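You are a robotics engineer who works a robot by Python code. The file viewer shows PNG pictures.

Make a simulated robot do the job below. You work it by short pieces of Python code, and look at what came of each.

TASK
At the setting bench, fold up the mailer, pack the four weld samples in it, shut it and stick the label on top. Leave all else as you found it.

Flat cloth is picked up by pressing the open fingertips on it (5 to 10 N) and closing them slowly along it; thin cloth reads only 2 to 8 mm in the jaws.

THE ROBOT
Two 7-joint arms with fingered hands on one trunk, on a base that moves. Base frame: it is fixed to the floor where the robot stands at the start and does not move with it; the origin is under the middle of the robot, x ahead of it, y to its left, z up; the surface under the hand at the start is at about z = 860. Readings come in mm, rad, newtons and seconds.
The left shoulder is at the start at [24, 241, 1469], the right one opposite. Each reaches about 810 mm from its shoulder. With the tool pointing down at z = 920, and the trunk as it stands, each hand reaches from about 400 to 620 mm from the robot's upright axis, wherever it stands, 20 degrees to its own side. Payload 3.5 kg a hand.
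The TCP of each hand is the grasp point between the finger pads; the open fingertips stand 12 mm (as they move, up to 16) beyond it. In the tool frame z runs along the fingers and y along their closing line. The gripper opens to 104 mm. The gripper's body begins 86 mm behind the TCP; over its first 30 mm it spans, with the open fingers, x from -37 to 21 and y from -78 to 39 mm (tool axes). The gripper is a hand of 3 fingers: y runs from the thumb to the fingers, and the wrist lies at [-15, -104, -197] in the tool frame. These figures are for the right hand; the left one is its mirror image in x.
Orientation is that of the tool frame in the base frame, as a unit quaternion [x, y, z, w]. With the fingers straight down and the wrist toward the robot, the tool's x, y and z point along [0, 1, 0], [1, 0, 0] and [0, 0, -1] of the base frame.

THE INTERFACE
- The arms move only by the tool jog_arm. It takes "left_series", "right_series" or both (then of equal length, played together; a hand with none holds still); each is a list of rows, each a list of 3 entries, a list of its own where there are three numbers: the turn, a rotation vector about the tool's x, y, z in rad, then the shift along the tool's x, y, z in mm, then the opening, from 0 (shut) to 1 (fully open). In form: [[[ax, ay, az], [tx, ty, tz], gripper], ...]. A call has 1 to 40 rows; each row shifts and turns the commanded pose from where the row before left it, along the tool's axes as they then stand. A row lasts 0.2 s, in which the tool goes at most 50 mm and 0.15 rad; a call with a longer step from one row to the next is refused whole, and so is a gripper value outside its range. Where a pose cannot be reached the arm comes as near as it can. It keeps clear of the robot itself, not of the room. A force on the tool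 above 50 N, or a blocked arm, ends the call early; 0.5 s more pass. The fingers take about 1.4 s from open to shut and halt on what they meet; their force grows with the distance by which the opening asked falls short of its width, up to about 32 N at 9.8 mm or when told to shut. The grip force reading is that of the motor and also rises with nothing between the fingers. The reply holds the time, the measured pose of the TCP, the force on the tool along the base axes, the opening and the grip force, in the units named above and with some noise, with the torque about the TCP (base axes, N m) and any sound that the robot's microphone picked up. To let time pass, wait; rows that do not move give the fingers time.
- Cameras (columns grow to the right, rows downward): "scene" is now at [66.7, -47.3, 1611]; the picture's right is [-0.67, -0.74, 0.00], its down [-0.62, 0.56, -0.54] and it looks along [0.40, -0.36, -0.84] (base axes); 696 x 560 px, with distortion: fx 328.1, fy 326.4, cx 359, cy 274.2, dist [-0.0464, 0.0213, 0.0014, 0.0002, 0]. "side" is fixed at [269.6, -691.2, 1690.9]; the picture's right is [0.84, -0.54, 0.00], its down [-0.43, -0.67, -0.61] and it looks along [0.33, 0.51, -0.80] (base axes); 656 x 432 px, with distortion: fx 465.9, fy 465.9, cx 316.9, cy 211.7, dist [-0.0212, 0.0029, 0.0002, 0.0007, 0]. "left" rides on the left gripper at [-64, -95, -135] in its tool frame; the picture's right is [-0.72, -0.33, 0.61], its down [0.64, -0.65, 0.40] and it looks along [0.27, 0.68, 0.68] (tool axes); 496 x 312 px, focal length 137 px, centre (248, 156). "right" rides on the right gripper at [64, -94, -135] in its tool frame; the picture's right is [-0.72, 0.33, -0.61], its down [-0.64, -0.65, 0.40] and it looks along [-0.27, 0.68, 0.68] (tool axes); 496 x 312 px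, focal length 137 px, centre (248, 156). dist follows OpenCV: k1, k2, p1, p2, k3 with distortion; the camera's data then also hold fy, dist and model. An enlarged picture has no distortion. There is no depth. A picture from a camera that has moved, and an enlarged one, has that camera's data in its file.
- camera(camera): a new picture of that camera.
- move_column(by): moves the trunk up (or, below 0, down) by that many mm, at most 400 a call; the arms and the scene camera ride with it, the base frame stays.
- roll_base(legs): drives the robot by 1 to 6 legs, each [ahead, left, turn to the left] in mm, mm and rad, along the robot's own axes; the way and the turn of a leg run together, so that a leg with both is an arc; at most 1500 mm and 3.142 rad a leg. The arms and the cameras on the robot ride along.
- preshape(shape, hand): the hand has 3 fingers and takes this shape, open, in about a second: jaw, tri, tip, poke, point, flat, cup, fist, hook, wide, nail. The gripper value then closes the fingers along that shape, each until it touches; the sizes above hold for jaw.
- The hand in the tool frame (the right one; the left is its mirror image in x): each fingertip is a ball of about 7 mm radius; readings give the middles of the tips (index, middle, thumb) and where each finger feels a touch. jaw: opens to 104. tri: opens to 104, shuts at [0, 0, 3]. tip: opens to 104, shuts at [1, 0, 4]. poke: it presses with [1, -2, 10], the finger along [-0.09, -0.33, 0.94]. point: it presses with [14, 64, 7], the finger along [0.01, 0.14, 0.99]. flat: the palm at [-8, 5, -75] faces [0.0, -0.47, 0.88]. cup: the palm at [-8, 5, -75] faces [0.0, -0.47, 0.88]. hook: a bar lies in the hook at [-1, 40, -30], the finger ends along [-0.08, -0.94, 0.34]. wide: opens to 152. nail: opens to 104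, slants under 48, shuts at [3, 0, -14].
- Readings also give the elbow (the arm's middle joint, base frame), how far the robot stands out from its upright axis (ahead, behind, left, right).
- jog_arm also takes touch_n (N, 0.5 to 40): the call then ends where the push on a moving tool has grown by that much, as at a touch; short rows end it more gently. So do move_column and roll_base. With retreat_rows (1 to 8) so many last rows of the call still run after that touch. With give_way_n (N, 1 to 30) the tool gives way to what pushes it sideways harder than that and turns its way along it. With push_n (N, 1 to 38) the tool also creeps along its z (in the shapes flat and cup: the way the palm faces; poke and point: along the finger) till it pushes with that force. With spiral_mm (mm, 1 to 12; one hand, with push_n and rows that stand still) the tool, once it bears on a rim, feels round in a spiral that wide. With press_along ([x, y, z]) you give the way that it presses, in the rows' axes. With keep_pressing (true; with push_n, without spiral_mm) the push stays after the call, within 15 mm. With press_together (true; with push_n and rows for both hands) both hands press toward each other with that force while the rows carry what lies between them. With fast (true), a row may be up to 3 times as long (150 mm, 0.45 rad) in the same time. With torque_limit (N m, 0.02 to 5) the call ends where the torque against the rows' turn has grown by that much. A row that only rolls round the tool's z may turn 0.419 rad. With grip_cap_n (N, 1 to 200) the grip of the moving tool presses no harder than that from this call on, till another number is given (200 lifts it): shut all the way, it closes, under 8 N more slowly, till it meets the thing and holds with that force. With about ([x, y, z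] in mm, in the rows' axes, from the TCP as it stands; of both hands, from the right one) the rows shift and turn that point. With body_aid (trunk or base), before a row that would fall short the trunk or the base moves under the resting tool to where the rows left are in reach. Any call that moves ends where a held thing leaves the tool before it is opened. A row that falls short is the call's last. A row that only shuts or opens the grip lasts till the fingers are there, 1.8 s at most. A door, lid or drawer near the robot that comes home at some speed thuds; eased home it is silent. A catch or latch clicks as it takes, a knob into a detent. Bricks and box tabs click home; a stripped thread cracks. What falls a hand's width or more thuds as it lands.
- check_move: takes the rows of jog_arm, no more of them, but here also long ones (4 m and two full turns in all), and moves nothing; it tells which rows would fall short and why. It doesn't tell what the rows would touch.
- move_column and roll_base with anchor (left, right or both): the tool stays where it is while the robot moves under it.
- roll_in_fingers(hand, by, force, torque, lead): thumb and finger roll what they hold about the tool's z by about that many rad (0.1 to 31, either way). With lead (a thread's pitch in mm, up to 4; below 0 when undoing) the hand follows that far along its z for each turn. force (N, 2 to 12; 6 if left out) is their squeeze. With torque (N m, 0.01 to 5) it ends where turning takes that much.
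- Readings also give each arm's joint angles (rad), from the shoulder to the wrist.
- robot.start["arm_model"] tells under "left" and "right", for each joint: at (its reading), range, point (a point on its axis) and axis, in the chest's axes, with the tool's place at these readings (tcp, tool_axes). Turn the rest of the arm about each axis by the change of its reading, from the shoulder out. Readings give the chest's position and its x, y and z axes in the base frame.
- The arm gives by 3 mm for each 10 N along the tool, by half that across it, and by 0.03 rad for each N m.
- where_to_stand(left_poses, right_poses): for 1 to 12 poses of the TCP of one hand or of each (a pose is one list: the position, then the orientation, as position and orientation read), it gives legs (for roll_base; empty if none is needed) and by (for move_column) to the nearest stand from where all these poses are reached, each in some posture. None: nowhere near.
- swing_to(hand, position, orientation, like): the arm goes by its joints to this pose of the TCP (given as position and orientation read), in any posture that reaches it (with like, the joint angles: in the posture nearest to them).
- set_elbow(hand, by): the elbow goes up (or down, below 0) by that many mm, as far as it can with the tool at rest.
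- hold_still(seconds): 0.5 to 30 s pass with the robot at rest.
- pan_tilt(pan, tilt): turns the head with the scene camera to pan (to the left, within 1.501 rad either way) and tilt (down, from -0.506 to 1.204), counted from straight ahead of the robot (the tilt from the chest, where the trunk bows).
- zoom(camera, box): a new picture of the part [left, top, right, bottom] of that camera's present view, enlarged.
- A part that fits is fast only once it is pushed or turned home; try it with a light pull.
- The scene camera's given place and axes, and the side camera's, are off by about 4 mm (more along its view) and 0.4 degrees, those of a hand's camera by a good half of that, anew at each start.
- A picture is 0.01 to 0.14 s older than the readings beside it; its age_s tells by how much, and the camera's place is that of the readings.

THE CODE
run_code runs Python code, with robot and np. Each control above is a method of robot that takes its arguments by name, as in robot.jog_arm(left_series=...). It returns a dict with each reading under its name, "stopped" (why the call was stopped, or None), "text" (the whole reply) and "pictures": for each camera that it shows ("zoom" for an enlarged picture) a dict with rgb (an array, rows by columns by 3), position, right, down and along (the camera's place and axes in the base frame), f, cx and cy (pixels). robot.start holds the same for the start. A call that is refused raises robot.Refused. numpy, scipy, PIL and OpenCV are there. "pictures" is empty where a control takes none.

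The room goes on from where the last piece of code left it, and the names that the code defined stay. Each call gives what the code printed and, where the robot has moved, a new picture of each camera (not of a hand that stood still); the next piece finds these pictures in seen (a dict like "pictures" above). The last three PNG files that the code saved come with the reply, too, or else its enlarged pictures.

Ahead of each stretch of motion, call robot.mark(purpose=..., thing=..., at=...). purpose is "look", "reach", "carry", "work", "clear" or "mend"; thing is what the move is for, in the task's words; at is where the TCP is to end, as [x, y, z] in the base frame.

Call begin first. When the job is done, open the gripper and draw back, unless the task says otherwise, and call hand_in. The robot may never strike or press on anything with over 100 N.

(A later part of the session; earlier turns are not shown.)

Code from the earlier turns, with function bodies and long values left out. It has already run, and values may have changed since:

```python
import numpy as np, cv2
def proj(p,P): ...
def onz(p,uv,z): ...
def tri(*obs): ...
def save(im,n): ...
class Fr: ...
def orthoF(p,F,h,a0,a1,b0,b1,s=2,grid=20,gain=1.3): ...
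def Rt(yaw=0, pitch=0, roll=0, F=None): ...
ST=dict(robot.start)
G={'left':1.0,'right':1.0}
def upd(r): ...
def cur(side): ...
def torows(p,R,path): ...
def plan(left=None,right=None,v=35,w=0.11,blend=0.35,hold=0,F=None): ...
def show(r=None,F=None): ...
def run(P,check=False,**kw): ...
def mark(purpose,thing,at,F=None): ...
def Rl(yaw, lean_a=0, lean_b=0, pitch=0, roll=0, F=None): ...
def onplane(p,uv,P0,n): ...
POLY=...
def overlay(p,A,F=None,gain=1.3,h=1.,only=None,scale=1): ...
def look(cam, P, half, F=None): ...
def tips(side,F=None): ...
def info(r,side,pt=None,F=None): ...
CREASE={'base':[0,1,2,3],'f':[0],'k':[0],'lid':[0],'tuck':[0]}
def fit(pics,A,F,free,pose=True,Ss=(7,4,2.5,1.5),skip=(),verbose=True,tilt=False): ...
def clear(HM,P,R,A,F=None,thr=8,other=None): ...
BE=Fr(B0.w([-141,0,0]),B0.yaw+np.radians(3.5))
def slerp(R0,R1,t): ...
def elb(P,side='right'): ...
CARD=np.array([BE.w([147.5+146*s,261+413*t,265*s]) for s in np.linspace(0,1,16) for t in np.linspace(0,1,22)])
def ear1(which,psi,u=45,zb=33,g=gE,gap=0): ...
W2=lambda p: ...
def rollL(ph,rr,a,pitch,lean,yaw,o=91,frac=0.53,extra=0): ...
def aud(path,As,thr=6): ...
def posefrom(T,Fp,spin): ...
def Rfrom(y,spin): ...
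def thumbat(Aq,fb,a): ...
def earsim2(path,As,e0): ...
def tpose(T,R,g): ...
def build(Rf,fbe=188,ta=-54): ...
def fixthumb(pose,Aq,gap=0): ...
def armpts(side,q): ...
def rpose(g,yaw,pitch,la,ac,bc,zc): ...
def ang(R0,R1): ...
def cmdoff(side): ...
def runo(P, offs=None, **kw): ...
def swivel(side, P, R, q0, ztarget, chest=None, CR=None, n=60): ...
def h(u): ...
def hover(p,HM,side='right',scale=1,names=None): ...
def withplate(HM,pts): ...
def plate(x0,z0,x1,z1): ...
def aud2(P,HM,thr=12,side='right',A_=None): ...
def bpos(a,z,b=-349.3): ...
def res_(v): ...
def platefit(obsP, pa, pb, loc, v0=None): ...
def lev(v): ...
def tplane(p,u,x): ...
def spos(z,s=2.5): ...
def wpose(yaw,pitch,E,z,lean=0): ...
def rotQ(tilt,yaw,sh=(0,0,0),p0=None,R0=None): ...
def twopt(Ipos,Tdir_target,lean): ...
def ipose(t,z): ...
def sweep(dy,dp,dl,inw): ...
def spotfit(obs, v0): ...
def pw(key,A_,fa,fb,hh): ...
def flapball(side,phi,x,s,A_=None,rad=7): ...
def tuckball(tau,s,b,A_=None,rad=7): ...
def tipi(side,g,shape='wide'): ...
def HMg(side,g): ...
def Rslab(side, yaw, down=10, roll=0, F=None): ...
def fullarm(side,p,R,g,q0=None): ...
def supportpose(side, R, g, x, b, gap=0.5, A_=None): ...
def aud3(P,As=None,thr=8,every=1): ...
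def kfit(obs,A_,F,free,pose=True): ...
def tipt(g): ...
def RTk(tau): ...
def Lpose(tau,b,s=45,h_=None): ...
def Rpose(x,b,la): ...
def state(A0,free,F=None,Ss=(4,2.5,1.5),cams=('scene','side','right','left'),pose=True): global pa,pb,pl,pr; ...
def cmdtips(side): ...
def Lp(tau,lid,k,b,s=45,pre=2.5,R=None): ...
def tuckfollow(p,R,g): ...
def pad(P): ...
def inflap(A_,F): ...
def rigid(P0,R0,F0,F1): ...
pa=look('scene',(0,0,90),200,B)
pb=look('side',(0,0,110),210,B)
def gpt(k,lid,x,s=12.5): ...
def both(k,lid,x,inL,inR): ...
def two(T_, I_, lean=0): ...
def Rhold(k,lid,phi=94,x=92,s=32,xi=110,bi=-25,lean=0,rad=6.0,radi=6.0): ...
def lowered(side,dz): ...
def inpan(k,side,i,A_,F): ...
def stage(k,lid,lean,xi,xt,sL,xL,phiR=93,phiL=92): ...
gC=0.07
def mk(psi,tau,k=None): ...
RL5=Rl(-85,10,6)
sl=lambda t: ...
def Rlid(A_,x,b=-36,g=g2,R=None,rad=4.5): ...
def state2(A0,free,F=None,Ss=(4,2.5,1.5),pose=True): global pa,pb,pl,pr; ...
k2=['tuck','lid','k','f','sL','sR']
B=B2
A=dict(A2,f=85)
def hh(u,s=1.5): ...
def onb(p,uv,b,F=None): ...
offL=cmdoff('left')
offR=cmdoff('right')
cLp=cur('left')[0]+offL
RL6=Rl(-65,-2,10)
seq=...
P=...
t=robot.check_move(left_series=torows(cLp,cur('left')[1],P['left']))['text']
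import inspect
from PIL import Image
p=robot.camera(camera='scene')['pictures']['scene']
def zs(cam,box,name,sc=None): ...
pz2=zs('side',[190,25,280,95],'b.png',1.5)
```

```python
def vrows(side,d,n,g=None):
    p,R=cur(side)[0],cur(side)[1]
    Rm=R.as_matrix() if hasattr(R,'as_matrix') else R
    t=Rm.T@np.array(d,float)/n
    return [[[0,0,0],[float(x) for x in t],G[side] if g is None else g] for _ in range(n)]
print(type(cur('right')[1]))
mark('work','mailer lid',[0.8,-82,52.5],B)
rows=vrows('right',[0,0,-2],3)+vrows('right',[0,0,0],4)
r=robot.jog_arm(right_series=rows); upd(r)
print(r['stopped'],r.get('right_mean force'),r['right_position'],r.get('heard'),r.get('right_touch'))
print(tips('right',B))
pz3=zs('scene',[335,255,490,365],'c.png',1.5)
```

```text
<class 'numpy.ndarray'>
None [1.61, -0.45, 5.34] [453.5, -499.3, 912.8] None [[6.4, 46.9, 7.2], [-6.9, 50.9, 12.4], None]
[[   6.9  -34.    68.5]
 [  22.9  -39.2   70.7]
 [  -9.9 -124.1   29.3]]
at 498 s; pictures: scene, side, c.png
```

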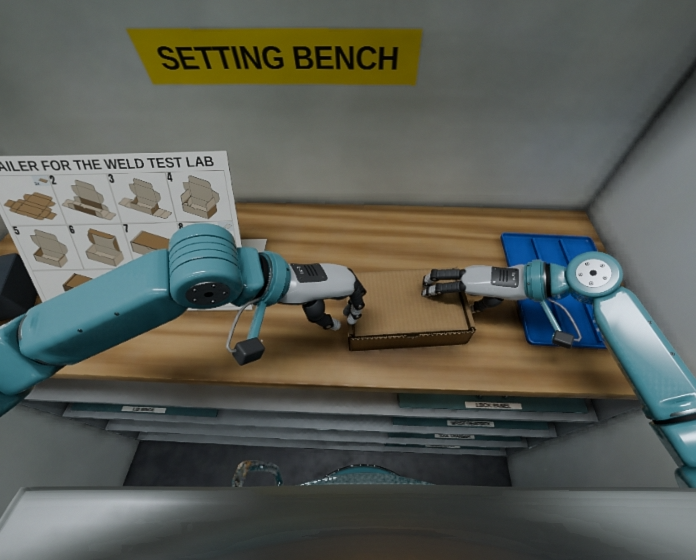

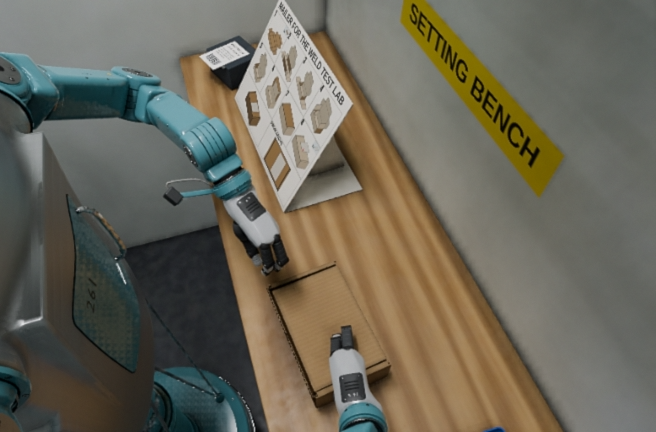

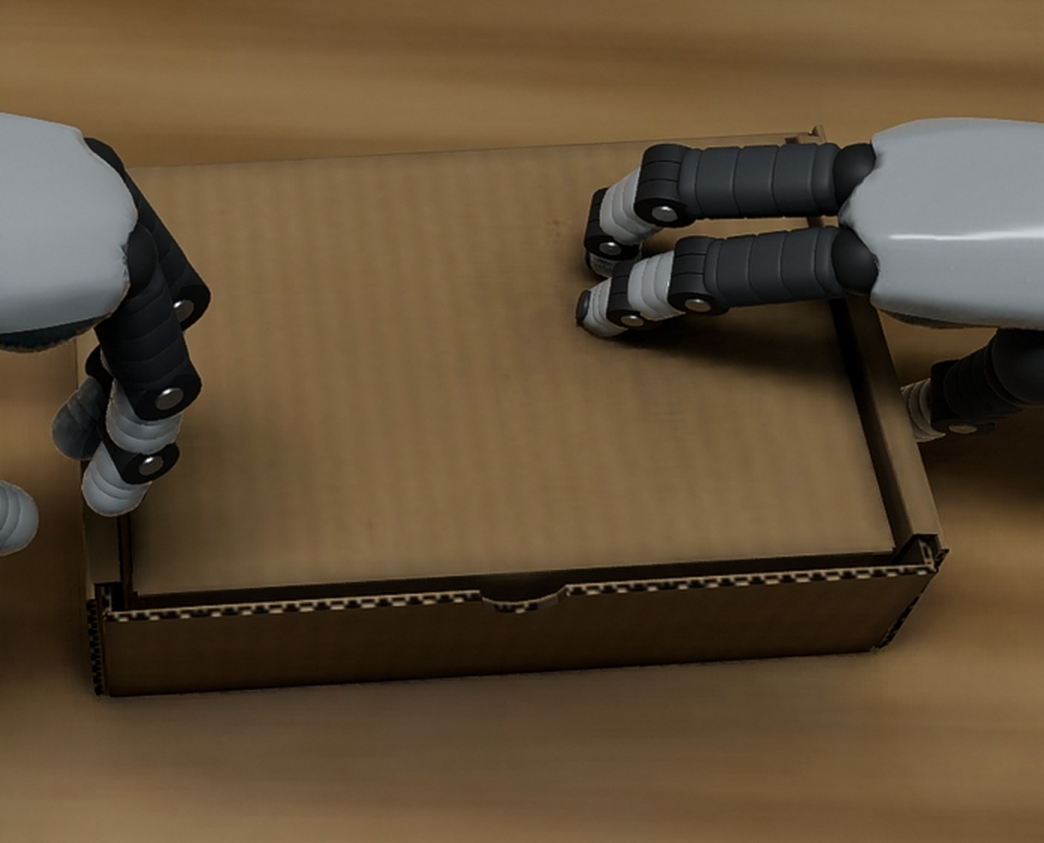

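```python
mark('clear','mailer lid',[0.8,-82,70],B)
rows=vrows('right',[0,0,7],5)+vrows('right',[0,0,11],3)+vrows('right',[0,0,0],3)
r=robot.jog_arm(right_series=rows); upd(r)
print(r['stopped'],r.get('right_mean force'),r['right_position'],r.get('heard'),r.get('right_touch'))
print(tips('right',B))
pz3=zs('scene',[335,255,490,365],'c.png',1.5)
pz1=zs('side',[250,250,420,420],'a.png',1.5)
```

```text
None [-0.04, -0.11, -0.1] [453.7, -500.8, 928.7] None None
[[   7.7  -35.2   83.5]
 [  23.2  -40.4   86.1]
 [  -9.4 -125.8   45.6]]
at 500 s; pictures: scene, right, side, c.png, a.png
```

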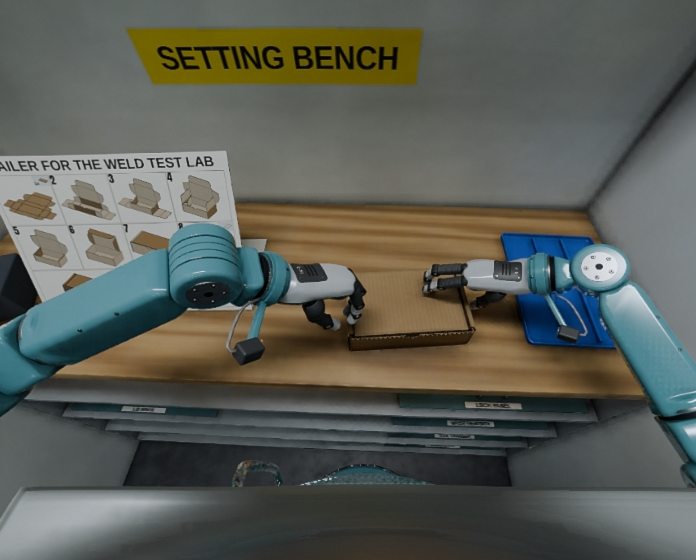

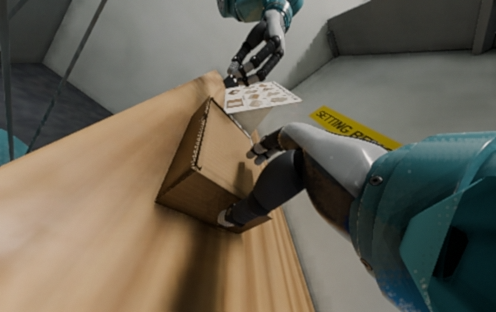

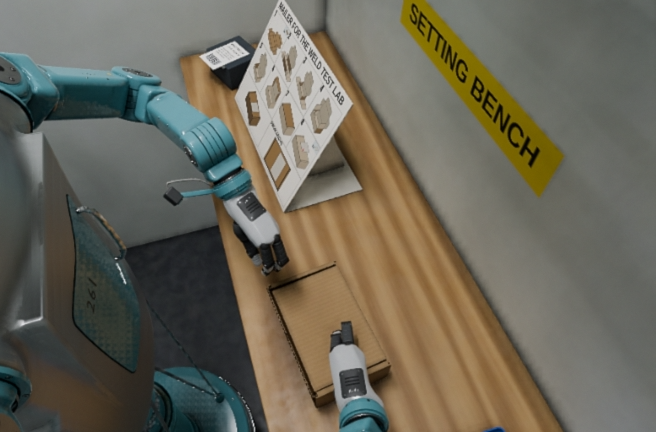

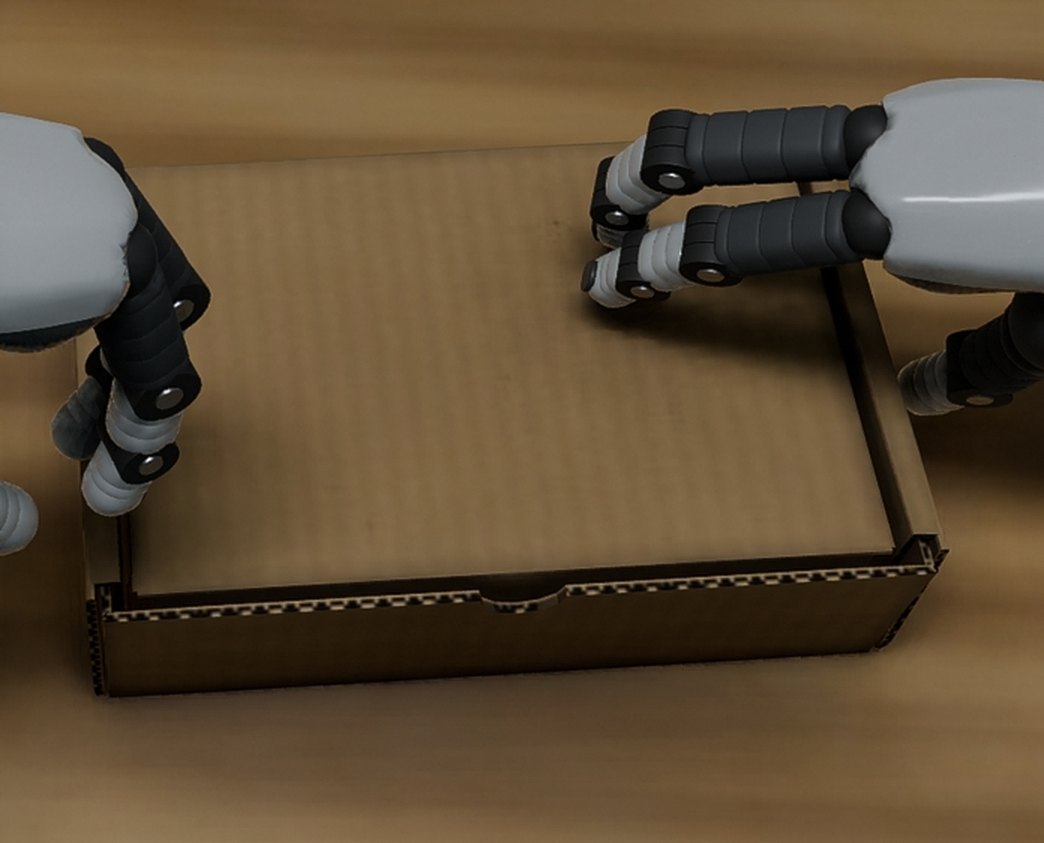

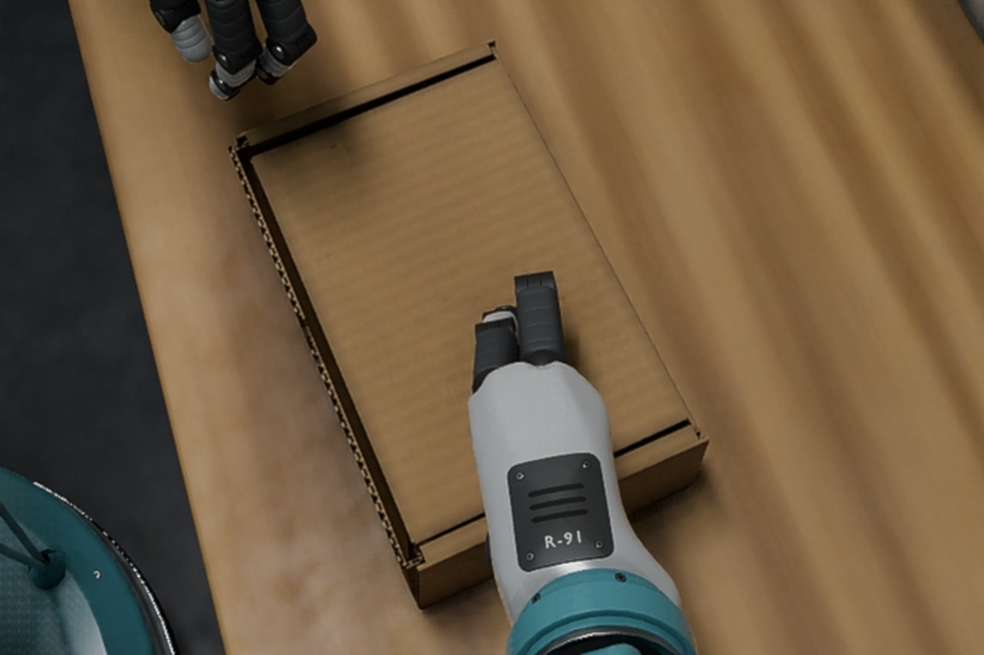

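```python
pl2=zs('side',[190,25,280,95],'b.png',1.5)
def U(x,y,sc=1.5): return np.array([(x+0.5)/sc-0.5,(y+0.5)/sc-0.5])
def toF(F,P): return (np.array(P)-F.o)@F.R
def toW(F,p): return F.o+F.R@np.array(p,float)
bc=onz(pl2,U(468,616),860); print('bottom corner',toF(BE,bc))
for hgt in (80,90,95,100,105,110):
    print(hgt,'top corner',toF(BE,onz(pl2,U(432,410),860+hgt)).round(1))
for hgt in (90,100,110):
    Lc=np.array([toF(BE,onz(pl2,U(*q),860+hgt)) for q in [(159,293),(489,154),(625,270),(291,417)]])
    print(hgt,Lc.round(1).tolist(),[round(np.linalg.norm(Lc[i]-Lc[(i+1)%4]),1) for i in range(4)])
pc=zs('side',[230,70,330,215],'a.png',1.5)
pc2=zs('scene',[0,150,250,330],'c.png',1.5)
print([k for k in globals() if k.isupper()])
```

```text
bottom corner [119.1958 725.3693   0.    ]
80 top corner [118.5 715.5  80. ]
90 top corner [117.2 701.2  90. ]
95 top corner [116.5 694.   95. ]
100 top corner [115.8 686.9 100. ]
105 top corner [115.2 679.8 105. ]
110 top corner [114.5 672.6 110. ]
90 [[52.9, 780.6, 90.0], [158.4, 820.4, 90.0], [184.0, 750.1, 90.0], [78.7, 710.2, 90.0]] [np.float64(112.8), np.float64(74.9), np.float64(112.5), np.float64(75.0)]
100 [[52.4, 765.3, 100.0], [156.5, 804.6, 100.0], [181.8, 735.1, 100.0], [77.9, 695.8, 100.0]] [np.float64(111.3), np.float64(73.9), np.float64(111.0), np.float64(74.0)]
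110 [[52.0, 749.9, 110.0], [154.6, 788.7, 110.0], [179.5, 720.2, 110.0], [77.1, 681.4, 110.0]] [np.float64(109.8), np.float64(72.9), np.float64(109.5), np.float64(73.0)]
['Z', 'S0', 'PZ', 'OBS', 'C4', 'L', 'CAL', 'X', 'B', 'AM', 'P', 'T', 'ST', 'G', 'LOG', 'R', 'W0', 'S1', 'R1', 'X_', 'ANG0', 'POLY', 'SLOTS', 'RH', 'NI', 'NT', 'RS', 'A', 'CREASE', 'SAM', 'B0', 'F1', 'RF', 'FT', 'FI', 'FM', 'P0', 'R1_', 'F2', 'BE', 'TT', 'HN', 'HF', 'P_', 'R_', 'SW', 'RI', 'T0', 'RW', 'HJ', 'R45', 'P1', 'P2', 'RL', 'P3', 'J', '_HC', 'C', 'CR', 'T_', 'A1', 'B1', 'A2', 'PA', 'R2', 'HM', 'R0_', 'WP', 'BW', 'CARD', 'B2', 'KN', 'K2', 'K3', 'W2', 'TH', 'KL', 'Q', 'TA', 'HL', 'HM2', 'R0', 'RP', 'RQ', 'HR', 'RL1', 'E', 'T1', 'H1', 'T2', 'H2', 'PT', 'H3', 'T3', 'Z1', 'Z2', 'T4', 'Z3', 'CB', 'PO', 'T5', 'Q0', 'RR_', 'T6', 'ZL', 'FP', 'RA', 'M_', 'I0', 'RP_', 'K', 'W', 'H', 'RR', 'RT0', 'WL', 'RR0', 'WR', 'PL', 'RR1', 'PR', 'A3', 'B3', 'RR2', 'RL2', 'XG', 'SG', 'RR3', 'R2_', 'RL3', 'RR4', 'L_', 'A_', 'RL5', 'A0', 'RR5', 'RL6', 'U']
at 500 s; pictures: b.png, a.png, c.png
```

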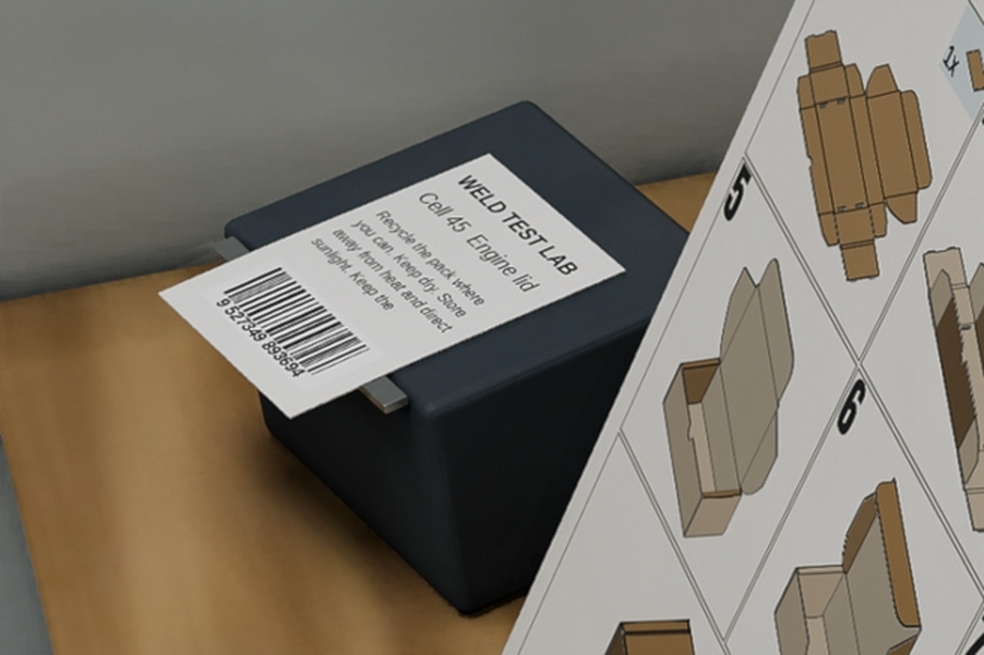

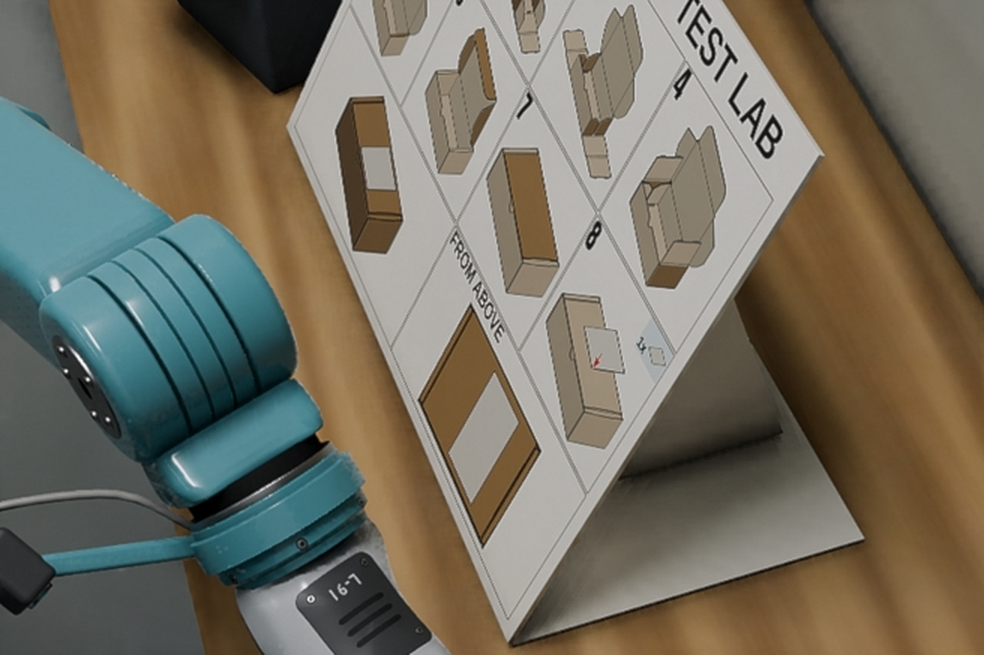

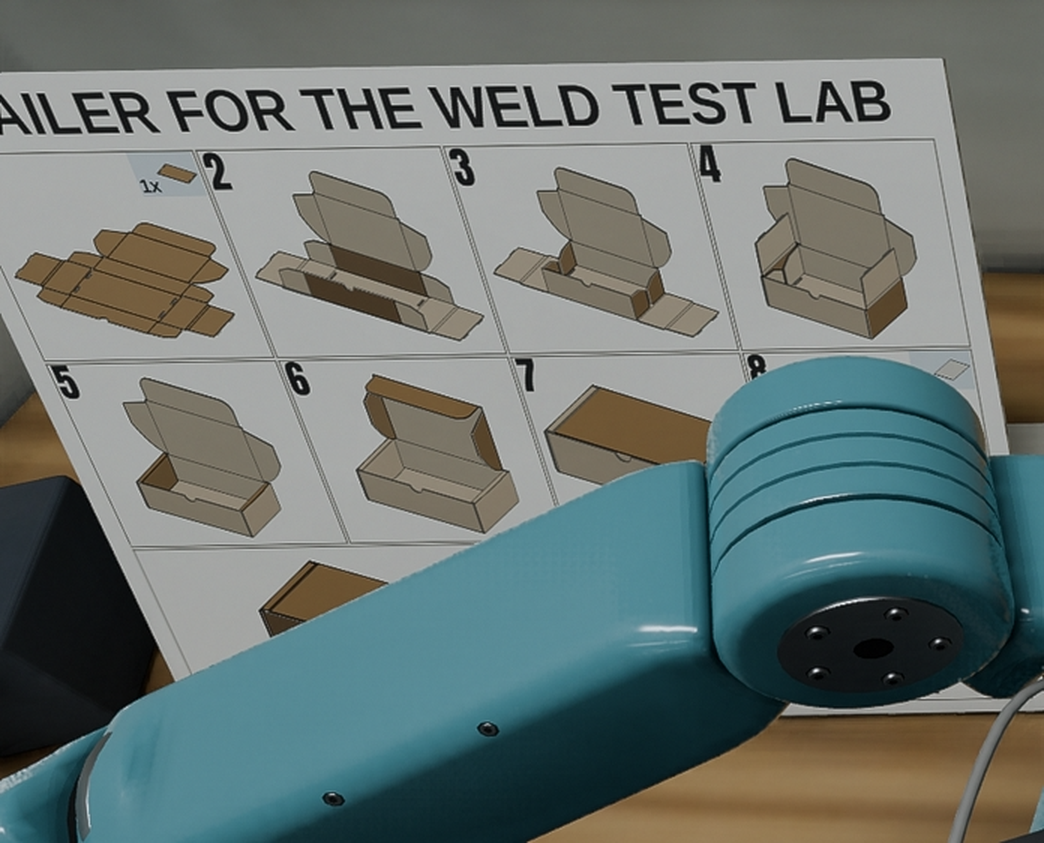

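```python
for k,v in POLY.items():
    if k in('lid','tuck','dL','f','k','oL','floor','base'): print(k,np.round(np.array(v),1).tolist())
print(POLY.keys())
print(CREASE)
print(CARD if np.size(CARD)<40 else np.shape(CARD))
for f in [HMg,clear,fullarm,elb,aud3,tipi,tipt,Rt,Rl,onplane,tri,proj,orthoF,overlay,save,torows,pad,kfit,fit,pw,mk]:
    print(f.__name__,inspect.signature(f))
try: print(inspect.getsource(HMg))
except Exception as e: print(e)
ps=seen['side']
for q in [(180.5,58),(325,31),(218,226)]:
    print(q,toF(BE,onz(ps,np.array(q,float),860)).round(0))
```

```text
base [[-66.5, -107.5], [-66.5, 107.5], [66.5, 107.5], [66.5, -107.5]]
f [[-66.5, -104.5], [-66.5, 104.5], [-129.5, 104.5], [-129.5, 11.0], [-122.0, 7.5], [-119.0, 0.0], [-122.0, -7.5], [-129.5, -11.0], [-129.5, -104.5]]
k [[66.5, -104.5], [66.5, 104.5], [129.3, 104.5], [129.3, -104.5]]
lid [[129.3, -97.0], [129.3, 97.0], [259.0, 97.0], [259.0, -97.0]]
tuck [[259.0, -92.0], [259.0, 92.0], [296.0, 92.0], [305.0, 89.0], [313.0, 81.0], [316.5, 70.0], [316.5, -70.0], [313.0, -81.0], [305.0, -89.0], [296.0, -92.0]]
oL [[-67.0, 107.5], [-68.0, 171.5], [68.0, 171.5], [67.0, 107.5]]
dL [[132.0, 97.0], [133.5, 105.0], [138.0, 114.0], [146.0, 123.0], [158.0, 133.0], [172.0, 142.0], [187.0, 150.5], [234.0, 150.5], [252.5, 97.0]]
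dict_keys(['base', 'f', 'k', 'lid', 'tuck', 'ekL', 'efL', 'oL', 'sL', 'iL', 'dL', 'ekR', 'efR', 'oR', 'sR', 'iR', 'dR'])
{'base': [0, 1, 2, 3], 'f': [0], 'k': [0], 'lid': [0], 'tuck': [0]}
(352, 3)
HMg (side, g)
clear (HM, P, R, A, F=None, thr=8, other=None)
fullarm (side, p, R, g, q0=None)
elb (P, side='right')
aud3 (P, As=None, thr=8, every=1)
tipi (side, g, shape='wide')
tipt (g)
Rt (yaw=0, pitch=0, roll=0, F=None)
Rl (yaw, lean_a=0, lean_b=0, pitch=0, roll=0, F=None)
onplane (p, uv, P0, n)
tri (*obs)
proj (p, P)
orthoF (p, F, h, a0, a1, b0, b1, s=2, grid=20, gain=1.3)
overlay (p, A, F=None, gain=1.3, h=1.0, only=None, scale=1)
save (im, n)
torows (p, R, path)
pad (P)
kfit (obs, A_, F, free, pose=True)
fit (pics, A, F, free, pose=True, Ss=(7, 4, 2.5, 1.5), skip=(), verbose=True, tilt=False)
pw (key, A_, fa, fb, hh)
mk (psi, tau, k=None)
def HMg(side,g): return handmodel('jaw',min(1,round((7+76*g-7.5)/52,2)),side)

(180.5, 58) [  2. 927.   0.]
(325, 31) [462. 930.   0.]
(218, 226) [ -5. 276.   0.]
at 500 s; pictures: none, as the robot has not moved
```

```python
def Rlab(psi,th,F=BE,flip=False,roll=0):
    ps_,t=np.radians(psi),np.radians(th)
    z=np.array([np.cos(t)*np.cos(ps_),np.cos(t)*np.sin(ps_),-np.sin(t)])
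    y=np.array([np.sin(t)*np.cos(ps_),np.sin(t)*np.sin(ps_),np.cos(t)])
    if flip: y=-y
    x=np.cross(y,z); M=np.c_[x,y,z]
    c,s=np.cos(np.radians(roll)),np.sin(np.radians(roll))
    return F.R@M@np.array([[c,-s,0],[s,c,0],[0,0,1]])
print(np.abs(Rlab(20,10)-Rt(20,80,0,BE)).max())
def basepose():
    x,y,hd=ST['robot x, y, heading']; return toF(BE,[x,y,860])[:2], np.degrees(hd-BE.yaw)
print(basepose(), toF(BE,ST['chest position']))
def virt(a,b,hd):
    (a0,b0),h0=basepose()
    dy=np.radians(h0-hd)
    F=Fr(BE.o.copy(),BE.yaw+dy)
    x,y,_=ST['robot x, y, heading']
    o=np.array([x,y,860.])-F.R@np.array([a,b,0.])
    return Fr(o,BE.yaw+dy)
o=fullarm('left',*cur('left')[:2],0.07)
print(type(o),[ (type(x),np.shape(x)) for x in o] if isinstance(o,tuple) else np.shape(o))
for st in [(-430,330,2),(-400,380,2),(-430,250,12)]:
    V=virt(*st)
    for flip in (False,True):
        Rg=Rlab(20.7,10,V,flip)
        P=plan(left=[([10,740,92],Rg,0.25),([76,764,80],Rg,0.25)],F=V,v=45,w=0.14)
        print(st,flip,len(P['left']) if isinstance(P,dict) else type(P))
        try:
            r=run(P,check=True); print(r if not isinstance(r,dict) else r.get('text'))
        except Exception as e: print('ERR',e)
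```

```text
2.220446049250313e-16
(array([-294.569 ,   18.8851]), np.float64(1.7792664915041494)) [-267.7001   20.9639  431.1   ]
Traceback (most recent call last):
  File "code328", line 21, in <module>
    print(type(o),[ (type(x),np.shape(x)) for x in o] if isinstance(o,tuple) else np.shape(o))
                             ~~~~~~~~^^^
ValueError: setting an array element with a sequence. The requested array has an inhomogeneous shape after 2 dimensions. The detected shape was (3, 110) + inhomogeneous part.
at 500 s; pictures: none, as the robot has not moved
```

```python
print([type(x) for x in o]); print(o[1:] if len(o)>1 else '')
for st in [(-430,330,2),(-400,380,2),(-430,250,12)]:
    V=virt(*st)
    for flip in (False,True):
        Rg=Rlab(20.7,10,V,flip)
        P=plan(left=[([10,740,92],Rg,0.25),([76,764,80],Rg,0.25)],F=V,v=45,w=0.14)
        print(st,flip,type(P),len(P['left']) if isinstance(P,dict) else '')
        try:
            r=run(P,check=True); print(r if not isinstance(r,dict) else r.get('text'))
        except Exception as e: print('ERR',e)
```

```text
[<class 'tuple'>, <class 'numpy.ndarray'>, <class 'numpy.float64'>, <class 'numpy.ndarray'>]
(array([ 0.7585,  0.6993, -1.043 ,  2.2244,  0.9045, -1.0569,  0.2351]), np.float64(0.010306425247436485), array([[ 148.4102,  -88.2529, 1289.702 ],
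       [ 163.4986,  -22.9749, 1289.702 ],
       [ 219.4404,   23.8604, 1236.2049],
       [ 366.5821,  109.856 , 1108.3098],
       [ 397.8195,   22.105 , 1117.2102],
       [ 412.9125, -159.4702, 1168.8275],
       [ 419.8284, -198.0984, 1130.224 ]]))
(-430, 330, 2) False <class 'dict'> 16
16 rows; every row is in reach
left fingertips at the last pose, as now bent (base frame): [[671.0, 35.0, 951.0], [669.0, 52.0, 952.0], [665.0, 41.0, 926.0]]
None
(-430, 330, 2) True <class 'dict'> 19
19 rows; every row is in reach
left fingertips at the last pose, as now bent (base frame): [[665.0, 47.0, 927.0], [667.0, 30.0, 926.0], [669.0, 41.0, 952.0]]
None
(-400, 380, 2) False <class 'dict'> 16
16 rows; every row is in reach
left fingertips at the last pose, as now bent (base frame): [[629.0, -5.0, 950.0], [627.0, 12.0, 951.0], [622.0, 0.0, 926.0]]
None
(-400, 380, 2) True <class 'dict'> 19
19 rows; every row is in reach
left fingertips at the last pose, as now bent (base frame): [[624.0, 6.0, 927.0], [625.0, -11.0, 926.0], [628.0, 0.0, 952.0]]
None
(-430, 250, 12) False <class 'dict'> 16
16 rows; every row is in reach
left fingertips at the last pose, as now bent (base frame): [[744.0, -2.0, 950.0], [746.0, 15.0, 951.0], [739.0, 5.0, 925.0]]
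None
(-430, 250, 12) True <class 'dict'> 20
20 rows; every row is in reach
left fingertips at the last pose, as now bent (base frame): [[741.0, 10.0, 927.0], [739.0, -7.0, 926.0], [744.0, 4.0, 951.0]]
None
at 500 s; pictures: scene, side
```

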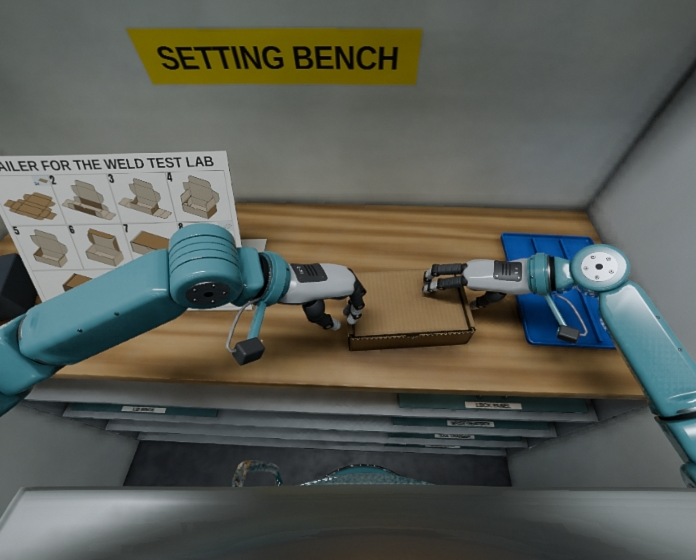

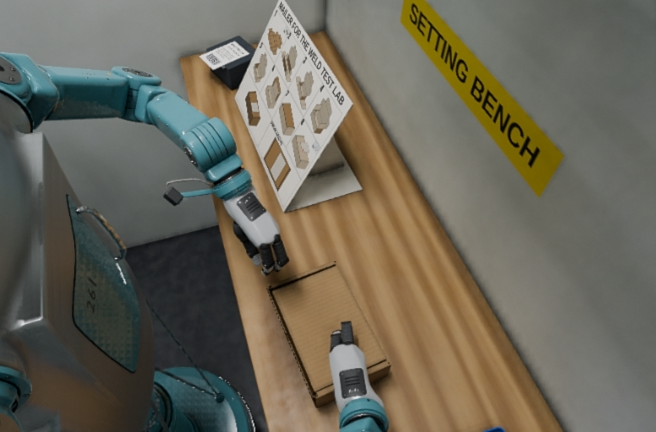

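```python
print(type(P['left'][0]),[np.shape(x) for x in P['left'][0]])
print([ (type(x),np.shape(x)) for x in o[0]])
hm=HMg('left',0.1); print([ (type(x),np.shape(x)) for x in hm] if isinstance(hm,tuple) else np.shape(hm))
print(np.round(hm[0][::6],0).tolist() if isinstance(hm,tuple) else '')
print(set(o[0][2]))
```

```text
<class 'tuple'> [(3,), (3, 3), ()]
[(<class 'numpy.ndarray'>, (110, 3)), (<class 'numpy.ndarray'>, (110,)), (<class 'numpy.ndarray'>, (110,))]
[(<class 'numpy.ndarray'>, (102, 3)), (<class 'numpy.ndarray'>, (102,)), (<class 'numpy.ndarray'>, (102,))]
[[-0.0, -15.0, 2.0], [-0.0, -33.0, -27.0], [-2.0, -33.0, -58.0], [-3.0, -28.0, -92.0], [-7.0, 28.0, -19.0], [-8.0, 33.0, -50.0], [11.0, 15.0, 4.0], [12.0, 36.0, -19.0], [12.0, 41.0, -47.0], [12.0, 35.0, -78.0], [15.0, -1.0, -99.0], [17.0, -27.0, -115.0], [-9.0, 21.0, -86.0], [-7.0, -5.0, -102.0], [-5.0, -31.0, -117.0], [15.0, -104.0, -197.0], [-42.0, -85.0, -147.0]]
{np.str_('cam'), np.str_('wrist'), np.str_('fore'), np.str_('middle'), np.str_('thumb'), np.str_('indextip'), np.str_('palm'), np.str_('middletip'), np.str_('thumbtip'), np.str_('collar'), np.str_('index')}
at 500 s; pictures: none, as the robot has not moved
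```

```python
def boxdist(p,lo,hi):
    d=np.maximum(np.maximum(np.array(lo)-p,p-np.array(hi)),0); return np.linalg.norm(d,axis=-1)
DISP=Fr(toW(BE,[66,760,0]),BE.yaw+np.radians(20.7))   # origin under label's near edge middle
def audit(P,side,V,every=1,q0=None,verbose=True):
    """P planned in virtual frame V (same coords as BE after the roll)"""
    q=q0; worst={}
    out=[]
    for i,(p,R,g) in enumerate(P[side]):
        (pts,rad,nm),q,err,J_=fullarm(side,p,R,g,q)
        e=toF(V,pts); w=np.array([toW(BE,x) for x in e])
        Jv=toF(V,J_)
        seg=np.array([Jv[3]+(Jv[5]-Jv[3])*t for t in np.linspace(0,1,6)]+[Jv[1]+(Jv[3]-Jv[1])*t for t in np.linspace(0,1,5)])
        e2=np.r_[e,seg]; r2=np.r_[rad,[50]*len(seg)]; n2=np.r_[nm,['arm']*len(seg)]
        w2=np.array([toW(BE,x) for x in e2])
        ds={'bench':boxdist(e2,[0,-520,-800],[460,928,0])-r2,
            'box':boxdist(toF(B,w2),[-73,-110,0],[69,110,65])-r2,
            'disp':boxdist(toF(DISP,w2),[33,-62,0],[150,62,79])-r2,
            'wallL':928-e2[:,1]-r2,'wallR':e2[:,1]+520-r2,
            'card':np.min(np.linalg.norm(e2[:,None]-CARDb[None],axis=2),axis=1)-r2}
        for k,d in ds.items():
            j=d.argmin()
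            if k not in worst or d[j]<worst[k][0]: worst[k]=(round(float(d[j]),0),str(n2[j]),i)
        if verbose and (i%every==0 or i==len(P[side])-1): print(i,toF(V,p).round(0),'q',q.round(2),'err',round(float(err),1),'elbow',Jv[3].round(0),'wrist',Jv[5].round(0))
    print(worst); return q
print(CARD.min(0),CARD.max(0))
CARDb=toF(BE,CARD) if CARD[:,2].max()>800 else CARD
print(CARDb.min(0),CARDb.max(0))
print(toF(BE,B.o),np.degrees(B.yaw-BE.yaw))
V=virt(-430,330,2)
Rg=Rlab(20.7,10,V)
P=plan(left=[([10,740,92],Rg,0.25),([76,764,80],Rg,0.25)],F=V,v=45,w=0.14)
audit(P,'left',V,3)
for st in [(-430,-20,2),(-430,30,2),(-400,0,2),(-450,0,2)]:
    V2=virt(*st)
    Rp=Rlab(6,17,V2)
    V=virt(-430,330,2)
    pk=toF(V2,toW(V,[50,755,130]))
    P=plan(left=[(toF(V2,toW(V,[10,740,92])),Rlab(20.7,10,V),0.25),(pk,Rlab(20.7,10,V),0.0),([90,-48,150],Rp,0.0),([92,-48,93],Rp,0.0),([92,-48,85],Rlab(6,12,V2),0.0)],F=V2,v=45,w=0.14)
    print(st,len(P['left']))
    try: run(P,check=True)
    except Exception as e: print('ERR',e)
```

```text
[ 552.8606 -165.1378  860.    ] [ 800.1474  271.5169 1125.    ]
[147.5 261.    0. ] [293.5 674.  265. ]
[138.5286 -43.3408   0.    ] 6.016992974069933
0 [-73. 389. 129.] q [ 0.71  0.75 -1.02  2.26  0.83 -1.01  0.26] err 0.0 elbow [-245.  766.  249.] wrist [-126.  519.  304.]
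3 [-55. 467. 121.] q [ 0.29  1.   -0.82  2.39  0.26 -0.69  0.52] err 0.0 elbow [-342.  817.  257.] wrist [-186.  584.  260.]
6 [-35. 549. 112.] q [-0.33  0.83 -0.31  2.29 -0.47 -0.35  0.87] err 0.0 elbow [-456.  788.  226.] wrist [-228.  629.  194.]
9 [-16. 631. 104.] q [-0.43  0.13  0.17  2.02 -0.82  0.24  0.85] err 0.0 elbow [-512.  612.  154.] wrist [-238.  656.  119.]
12 [  4. 713.  95.] q [-0.13 -0.23  0.57  1.65 -0.64  0.72  0.53] err 0.0 elbow [-427.  519.  134.] wrist [-211.  673.   45.]
15 [ 76. 764.  80.] q [ 0.2  -0.14  0.7   1.2  -0.55  0.87  0.37] err 0.0 elbow [-330.  553.  134.] wrist [-128.  703.   11.]
{'bench': (79.0, 'arm', 15), 'box': (499.0, 'arm', 0), 'disp': (185.0, 'arm', 15), 'wallL': (58.0, 'arm', 4), 'wallR': (653.0, 'fore', 0), 'card': (227.0, 'arm', 15)}
(-430, -20, 2) 28
28 rows; every row is in reach
left fingertips at the last pose, as now bent (base frame): [[566.0, -416.0, 956.0], [569.0, -400.0, 957.0], [561.0, -410.0, 931.0]]
(-430, 30, 2) 29
29 rows; left hand would fall short: row 28, 29 (row 28: the arm would meet the robot's body; short by 23.0 mm and 0.017 rad; the last pose is in reach with the trunk moved by -100.0 mm; with body_aid the robot looks for a place from which the rows are in reach)
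left fingertips at the last pose, as now bent (base frame): [[553.0, -465.0, 956.0], [556.0, -448.0, 957.0], [548.0, -458.0, 931.0]]
(-400, 0, 2) 29
29 rows; every row is in reach
left fingertips at the last pose, as now bent (base frame): [[531.0, -428.0, 956.0], [534.0, -411.0, 957.0], [526.0, -421.0, 932.0]]
(-450, 0, 2) 29
29 rows; left hand would fall short: row 29 (row 29: the arm would meet the robot's body; short by 5.0 mm and 0.052 rad; the last pose is in reach with the trunk moved by -100.0 mm; with body_aid the robot looks for a place from which the rows are in reach)
left fingertips at the last pose, as now bent (base frame): [[580.0, -441.0, 955.0], [583.0, -424.0, 956.0], [575.0, -434.0, 931.0]]
at 500 s; pictures: scene, side
```

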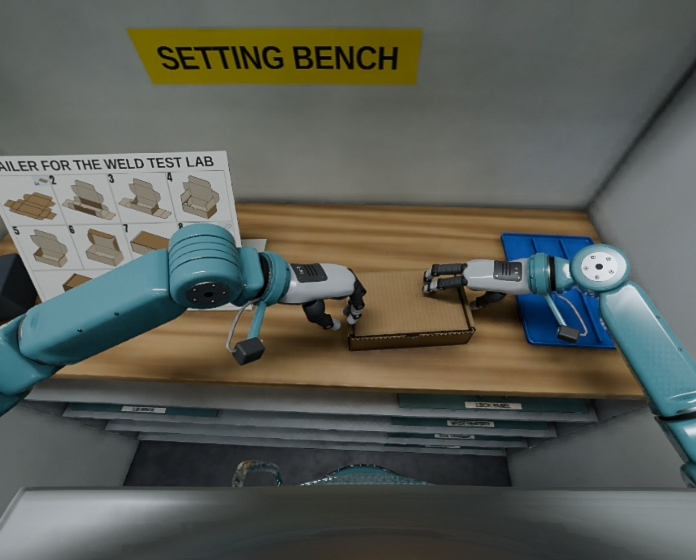

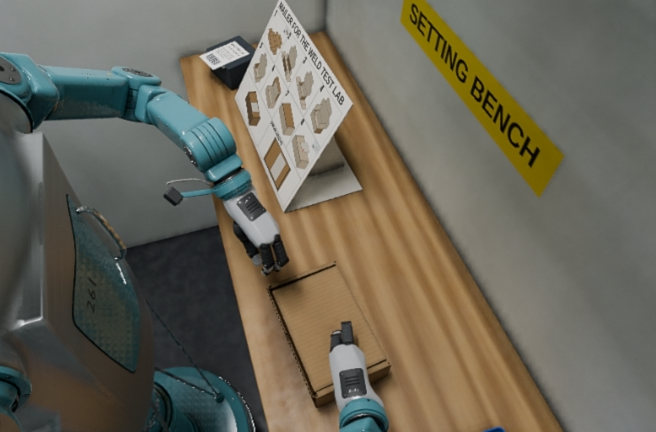

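```python
print(o[0][0][:3], o[0][0][-3:])
def audit(P,side,V,every=1,q0=None,verbose=True,start=0):
    q=q0; worst={}
    for i,(p,R,g) in enumerate(P[side]):
        (pts,rad,nm),q,err,J_=fullarm(side,p,R,g,q)
        if i<start: continue
        e=toF(V,p+pts@R.T)
        Jv=toF(V,J_)
        seg=np.array([Jv[3]+(Jv[5]-Jv[3])*t for t in np.linspace(0,1,6)]+[Jv[1]+(Jv[3]-Jv[1])*t for t in np.linspace(0,1,5)])
        e2=np.r_[e,seg]; r2=np.r_[rad,[50]*len(seg)]; n2=np.r_[nm,['arm']*len(seg)]
        w2=BE.o+e2@BE.R.T
        ds={'bench':boxdist(e2,[0,-520,-800],[460,928,0])-r2,
            'box':boxdist(toF(B,w2),[-73,-110,0],[69,110,65])-r2,
            'disp':boxdist(toF(DISP,w2),[33,-62,0],[150,62,79])-r2,
            'wallL':928-e2[:,1]-r2,'wallR':e2[:,1]+520-r2,
            'card':np.min(np.linalg.norm(e2[:,None]-CARDb[None],axis=2),axis=1)-r2}
        for k,d in ds.items():
            j=d.argmin()
            if k not in worst or d[j]<worst[k][0]: worst[k]=(round(float(d[j]),0),str(n2[j]),i)
        if verbose and (i%every==0 or i==len(P[side])-1): print(i,toF(V,p).round(0),'q',q.round(2),'err',round(float(err),1),'elbow',Jv[3].round(0),'wrist',Jv[5].round(0))
    print(worst); return q
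def chk(P):
    import io,contextlib
    s=io.StringIO()
    with contextlib.redirect_stdout(s): run(P,check=True)
    return s.getvalue().split('\n')[0][:260]
for st in [(-400,-30,2),(-380,-30,2),(-400,-60,2),(-380,-60,2),(-400,-30,-5),(-400,-30,8)]:
    V2=virt(*st); V=virt(-410,330,2)
    Rp=Rlab(6,17,V2)
    pk=toF(V2,toW(V,[50,755,130]))
    P=plan(left=[(toF(V2,toW(V,[10,740,92])),Rlab(20.7,10,V),0.25),(pk,Rlab(20.7,10,V),0.0),([90,-48,150],Rp,0.0),([92,-48,93],Rp,0.0),([92,-48,85],Rlab(6,12,V2),0.0),([50,-52,90],Rlab(6,12,V2),0.2)],F=V2,v=45,w=0.14)
    print(st,chk(P)); q=audit(P,'left',V2,100,start=len(P['left'])-5)
    P=plan(right=[(toF(V2,toW(BE,[150,-130,150])),cur('right')[1],0.4),([60,-200,170],Rt(45,10,0,V2),0.07),([190,-40,110],Rt(45,10,0,V2),0.07),([190,-10,75],Rt(45,10,0,V2),0.07),([90,-48,75],Rt(45,10,0,V2),0.07)],F=V2,v=45,w=0.14)
    print('   R',chk(P)); q=audit(P,'right',V2,100,start=5)
```

```text
[[ -0.   -12.18   2.5 ]
 [ -0.   -15.96  -2.1 ]
 [ -0.   -19.74  -6.7 ]] [[  24.2992 -183.7013 -191.9788]
 [  19.6542 -144.0729 -194.605 ]
 [  15.0091 -104.4444 -197.2312]]
(-400, -30, 2) 29 rows; every row is in reach
28 [ 50. -52.  90.] q [-0.03 -0.33 -0.56  1.11  0.44  1.07 -0.83] err 0.0 elbow [-361.  101.  148.] wrist [-165.  -60.   29.]
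{'bench': (45.0, 'cam', 26), 'box': (-9.0, 'thumb', 26), 'disp': (696.0, 'fore', 26), 'wallL': (665.0, 'arm', 28), 'wallR': (365.0, 'cam', 28), 'card': (304.0, 'middletip', 24)}
   R 16 rows; every row is in reach
15 [ 90. -48.  75.] q [ 0.48  0.27 -0.61  1.8   0.52 -1.14 -0.05] err 0.0 elbow [-203. -326.  168.] wrist [   4. -156.  251.]
{'bench': (63.0, 'thumbtip', 15), 'box': (-2.0, 'thumbtip', 15), 'disp': (699.0, 'index', 12), 'wallL': (908.0, 'index', 12), 'wallR': (12.0, 'fore', 5), 'card': (242.0, 'index', 12)}
(-380, -30, 2) 29 rows; every row is in reach
28 [ 50. -52.  90.] q [-0.09 -0.32 -0.57  1.16  0.4   1.07 -0.82] err 0.0 elbow [-360.  102.  149.] wrist [-165.  -60.   29.]
{'bench': (45.0, 'cam', 26), 'box': (-9.0, 'thumb', 26), 'disp': (696.0, 'fore', 26), 'wallL': (665.0, 'arm', 28), 'wallR': (365.0, 'cam', 28), 'card': (304.0, 'middletip', 24)}
   R 16 rows; every row is in reach
15 [ 90. -48.  75.] q [ 0.43  0.28 -0.62  1.88  0.49 -1.16 -0.02] err 0.0 elbow [-196. -331.  163.] wrist [   4. -156.  251.]
{'bench': (63.0, 'thumbtip', 15), 'box': (-2.0, 'thumbtip', 15), 'disp': (699.0, 'index', 12), 'wallL': (908.0, 'index', 12), 'wallR': (7.0, 'fore', 5), 'card': (242.0, 'index', 12)}
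(-400, -60, 2) 29 rows; every row is in reach
28 [ 50. -52.  90.] q [-0.09 -0.31 -0.47  1.22  0.33  0.99 -0.74] err 0.0 elbow [-379.   79.  146.] wrist [-165.  -60.   29.]
{'bench': (46.0, 'cam', 26), 'box': (-9.0, 'thumb', 26), 'disp': (724.0, 'fore', 26), 'wallL': (695.0, 'arm', 28), 'wallR': (365.0, 'cam', 28), 'card': (305.0, 'middletip', 26)}
   R 16 rows; every row is in reach
15 [ 90. -48.  75.] q [ 0.51  0.2  -0.65  1.75  0.45 -1.14 -0.01] err 0.0 elbow [-196. -334.  168.] wrist [   4. -156.  251.]
{'bench': (63.0, 'thumbtip', 15), 'box': (-2.0, 'thumbtip', 15), 'disp': (699.0, 'index', 12), 'wallL': (908.0, 'index', 12), 'wallR': (-5.0, 'fore', 5), 'card': (242.0, 'index', 12)}
(-380, -60, 2) 29 rows; every row is in reach
28 [ 50. -52.  90.] q [-0.16 -0.31 -0.47  1.27  0.3   1.   -0.73] err 0.0 elbow [-378.   78.  148.] wrist [-165.  -60.   29.]
{'bench': (46.0, 'cam', 26), 'box': (-9.0, 'thumb', 26), 'disp': (723.0, 'arm', 26), 'wallL': (695.0, 'arm', 28), 'wallR': (365.0, 'cam', 28), 'card': (305.0, 'middletip', 26)}
   R 16 rows; every row is in reach
15 [ 90. -48.  75.] q [ 0.46  0.21 -0.66  1.83  0.42 -1.17  0.02] err 0.0 elbow [-189. -338.  162.] wrist [   4. -156.  251.]
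{'bench': (63.0, 'thumbtip', 15), 'box': (-2.0, 'thumbtip', 15), 'disp': (699.0, 'index', 12), 'wallL': (908.0, 'index', 12), 'wallR': (-9.0, 'fore', 5), 'card': (242.0, 'index', 12)}
(-400, -30, -5) 28 rows; every row is in reach
27 [ 50. -52.  90.] q [-0.09 -0.32 -0.46  1.21  0.41  1.07 -0.83] err 0.0 elbow [-361.  102.  147.] wrist [-165.  -60.   29.]
{'bench': (46.0, 'cam', 25), 'box': (-9.0, 'thumb', 25), 'disp': (696.0, 'fore', 25), 'wallL': (671.0, 'arm', 23), 'wallR': (365.0, 'cam', 27), 'card': (305.0, 'middletip', 25)}
   R 15 rows; every row is in reach
14 [ 90. -48.  75.] q [ 0.57  0.16 -0.7   1.66  0.54 -1.12 -0.11] err 0.0 elbow [-214. -315.  176.] wrist [   4. -156.  251.]
{'bench': (63.0, 'thumbtip', 14), 'box': (-2.0, 'thumbtip', 14), 'disp': (699.0, 'index', 11), 'wallL': (908.0, 'index', 11), 'wallR': (28.0, 'fore', 5), 'card': (242.0, 'index', 11)}
(-400, -30, 8) 30 rows; every row is in reach
29 [ 50. -52.  90.] q [ 0.03 -0.34 -0.67  1.02  0.48  1.08 -0.82] err 0.0 elbow [-359.  101.  151.] wrist [-165.  -60.   29.]
{'bench': (45.0, 'cam', 27), 'box': (-9.0, 'thumb', 27), 'disp': (695.0, 'fore', 27), 'wallL': (662.0, 'arm', 25), 'wallR': (365.0, 'cam', 29), 'card': (304.0, 'middletip', 25)}
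   R 16 rows; every row is in reach
15 [ 90. -48.  75.] q [ 0.39  0.36 -0.53  1.9   0.5  -1.15  0.01] err 0.0 elbow [-193. -336.  165.] wrist [   4. -156.  251.]
{'bench': (63.0, 'thumbtip', 15), 'box': (-2.0, 'thumbtip', 15), 'disp': (699.0, 'index', 12), 'wallL': (908.0, 'index', 12), 'wallR': (8.0, 'fore', 6), 'card': (242.0, 'index', 12)}
at 500 s; pictures: scene, side
```

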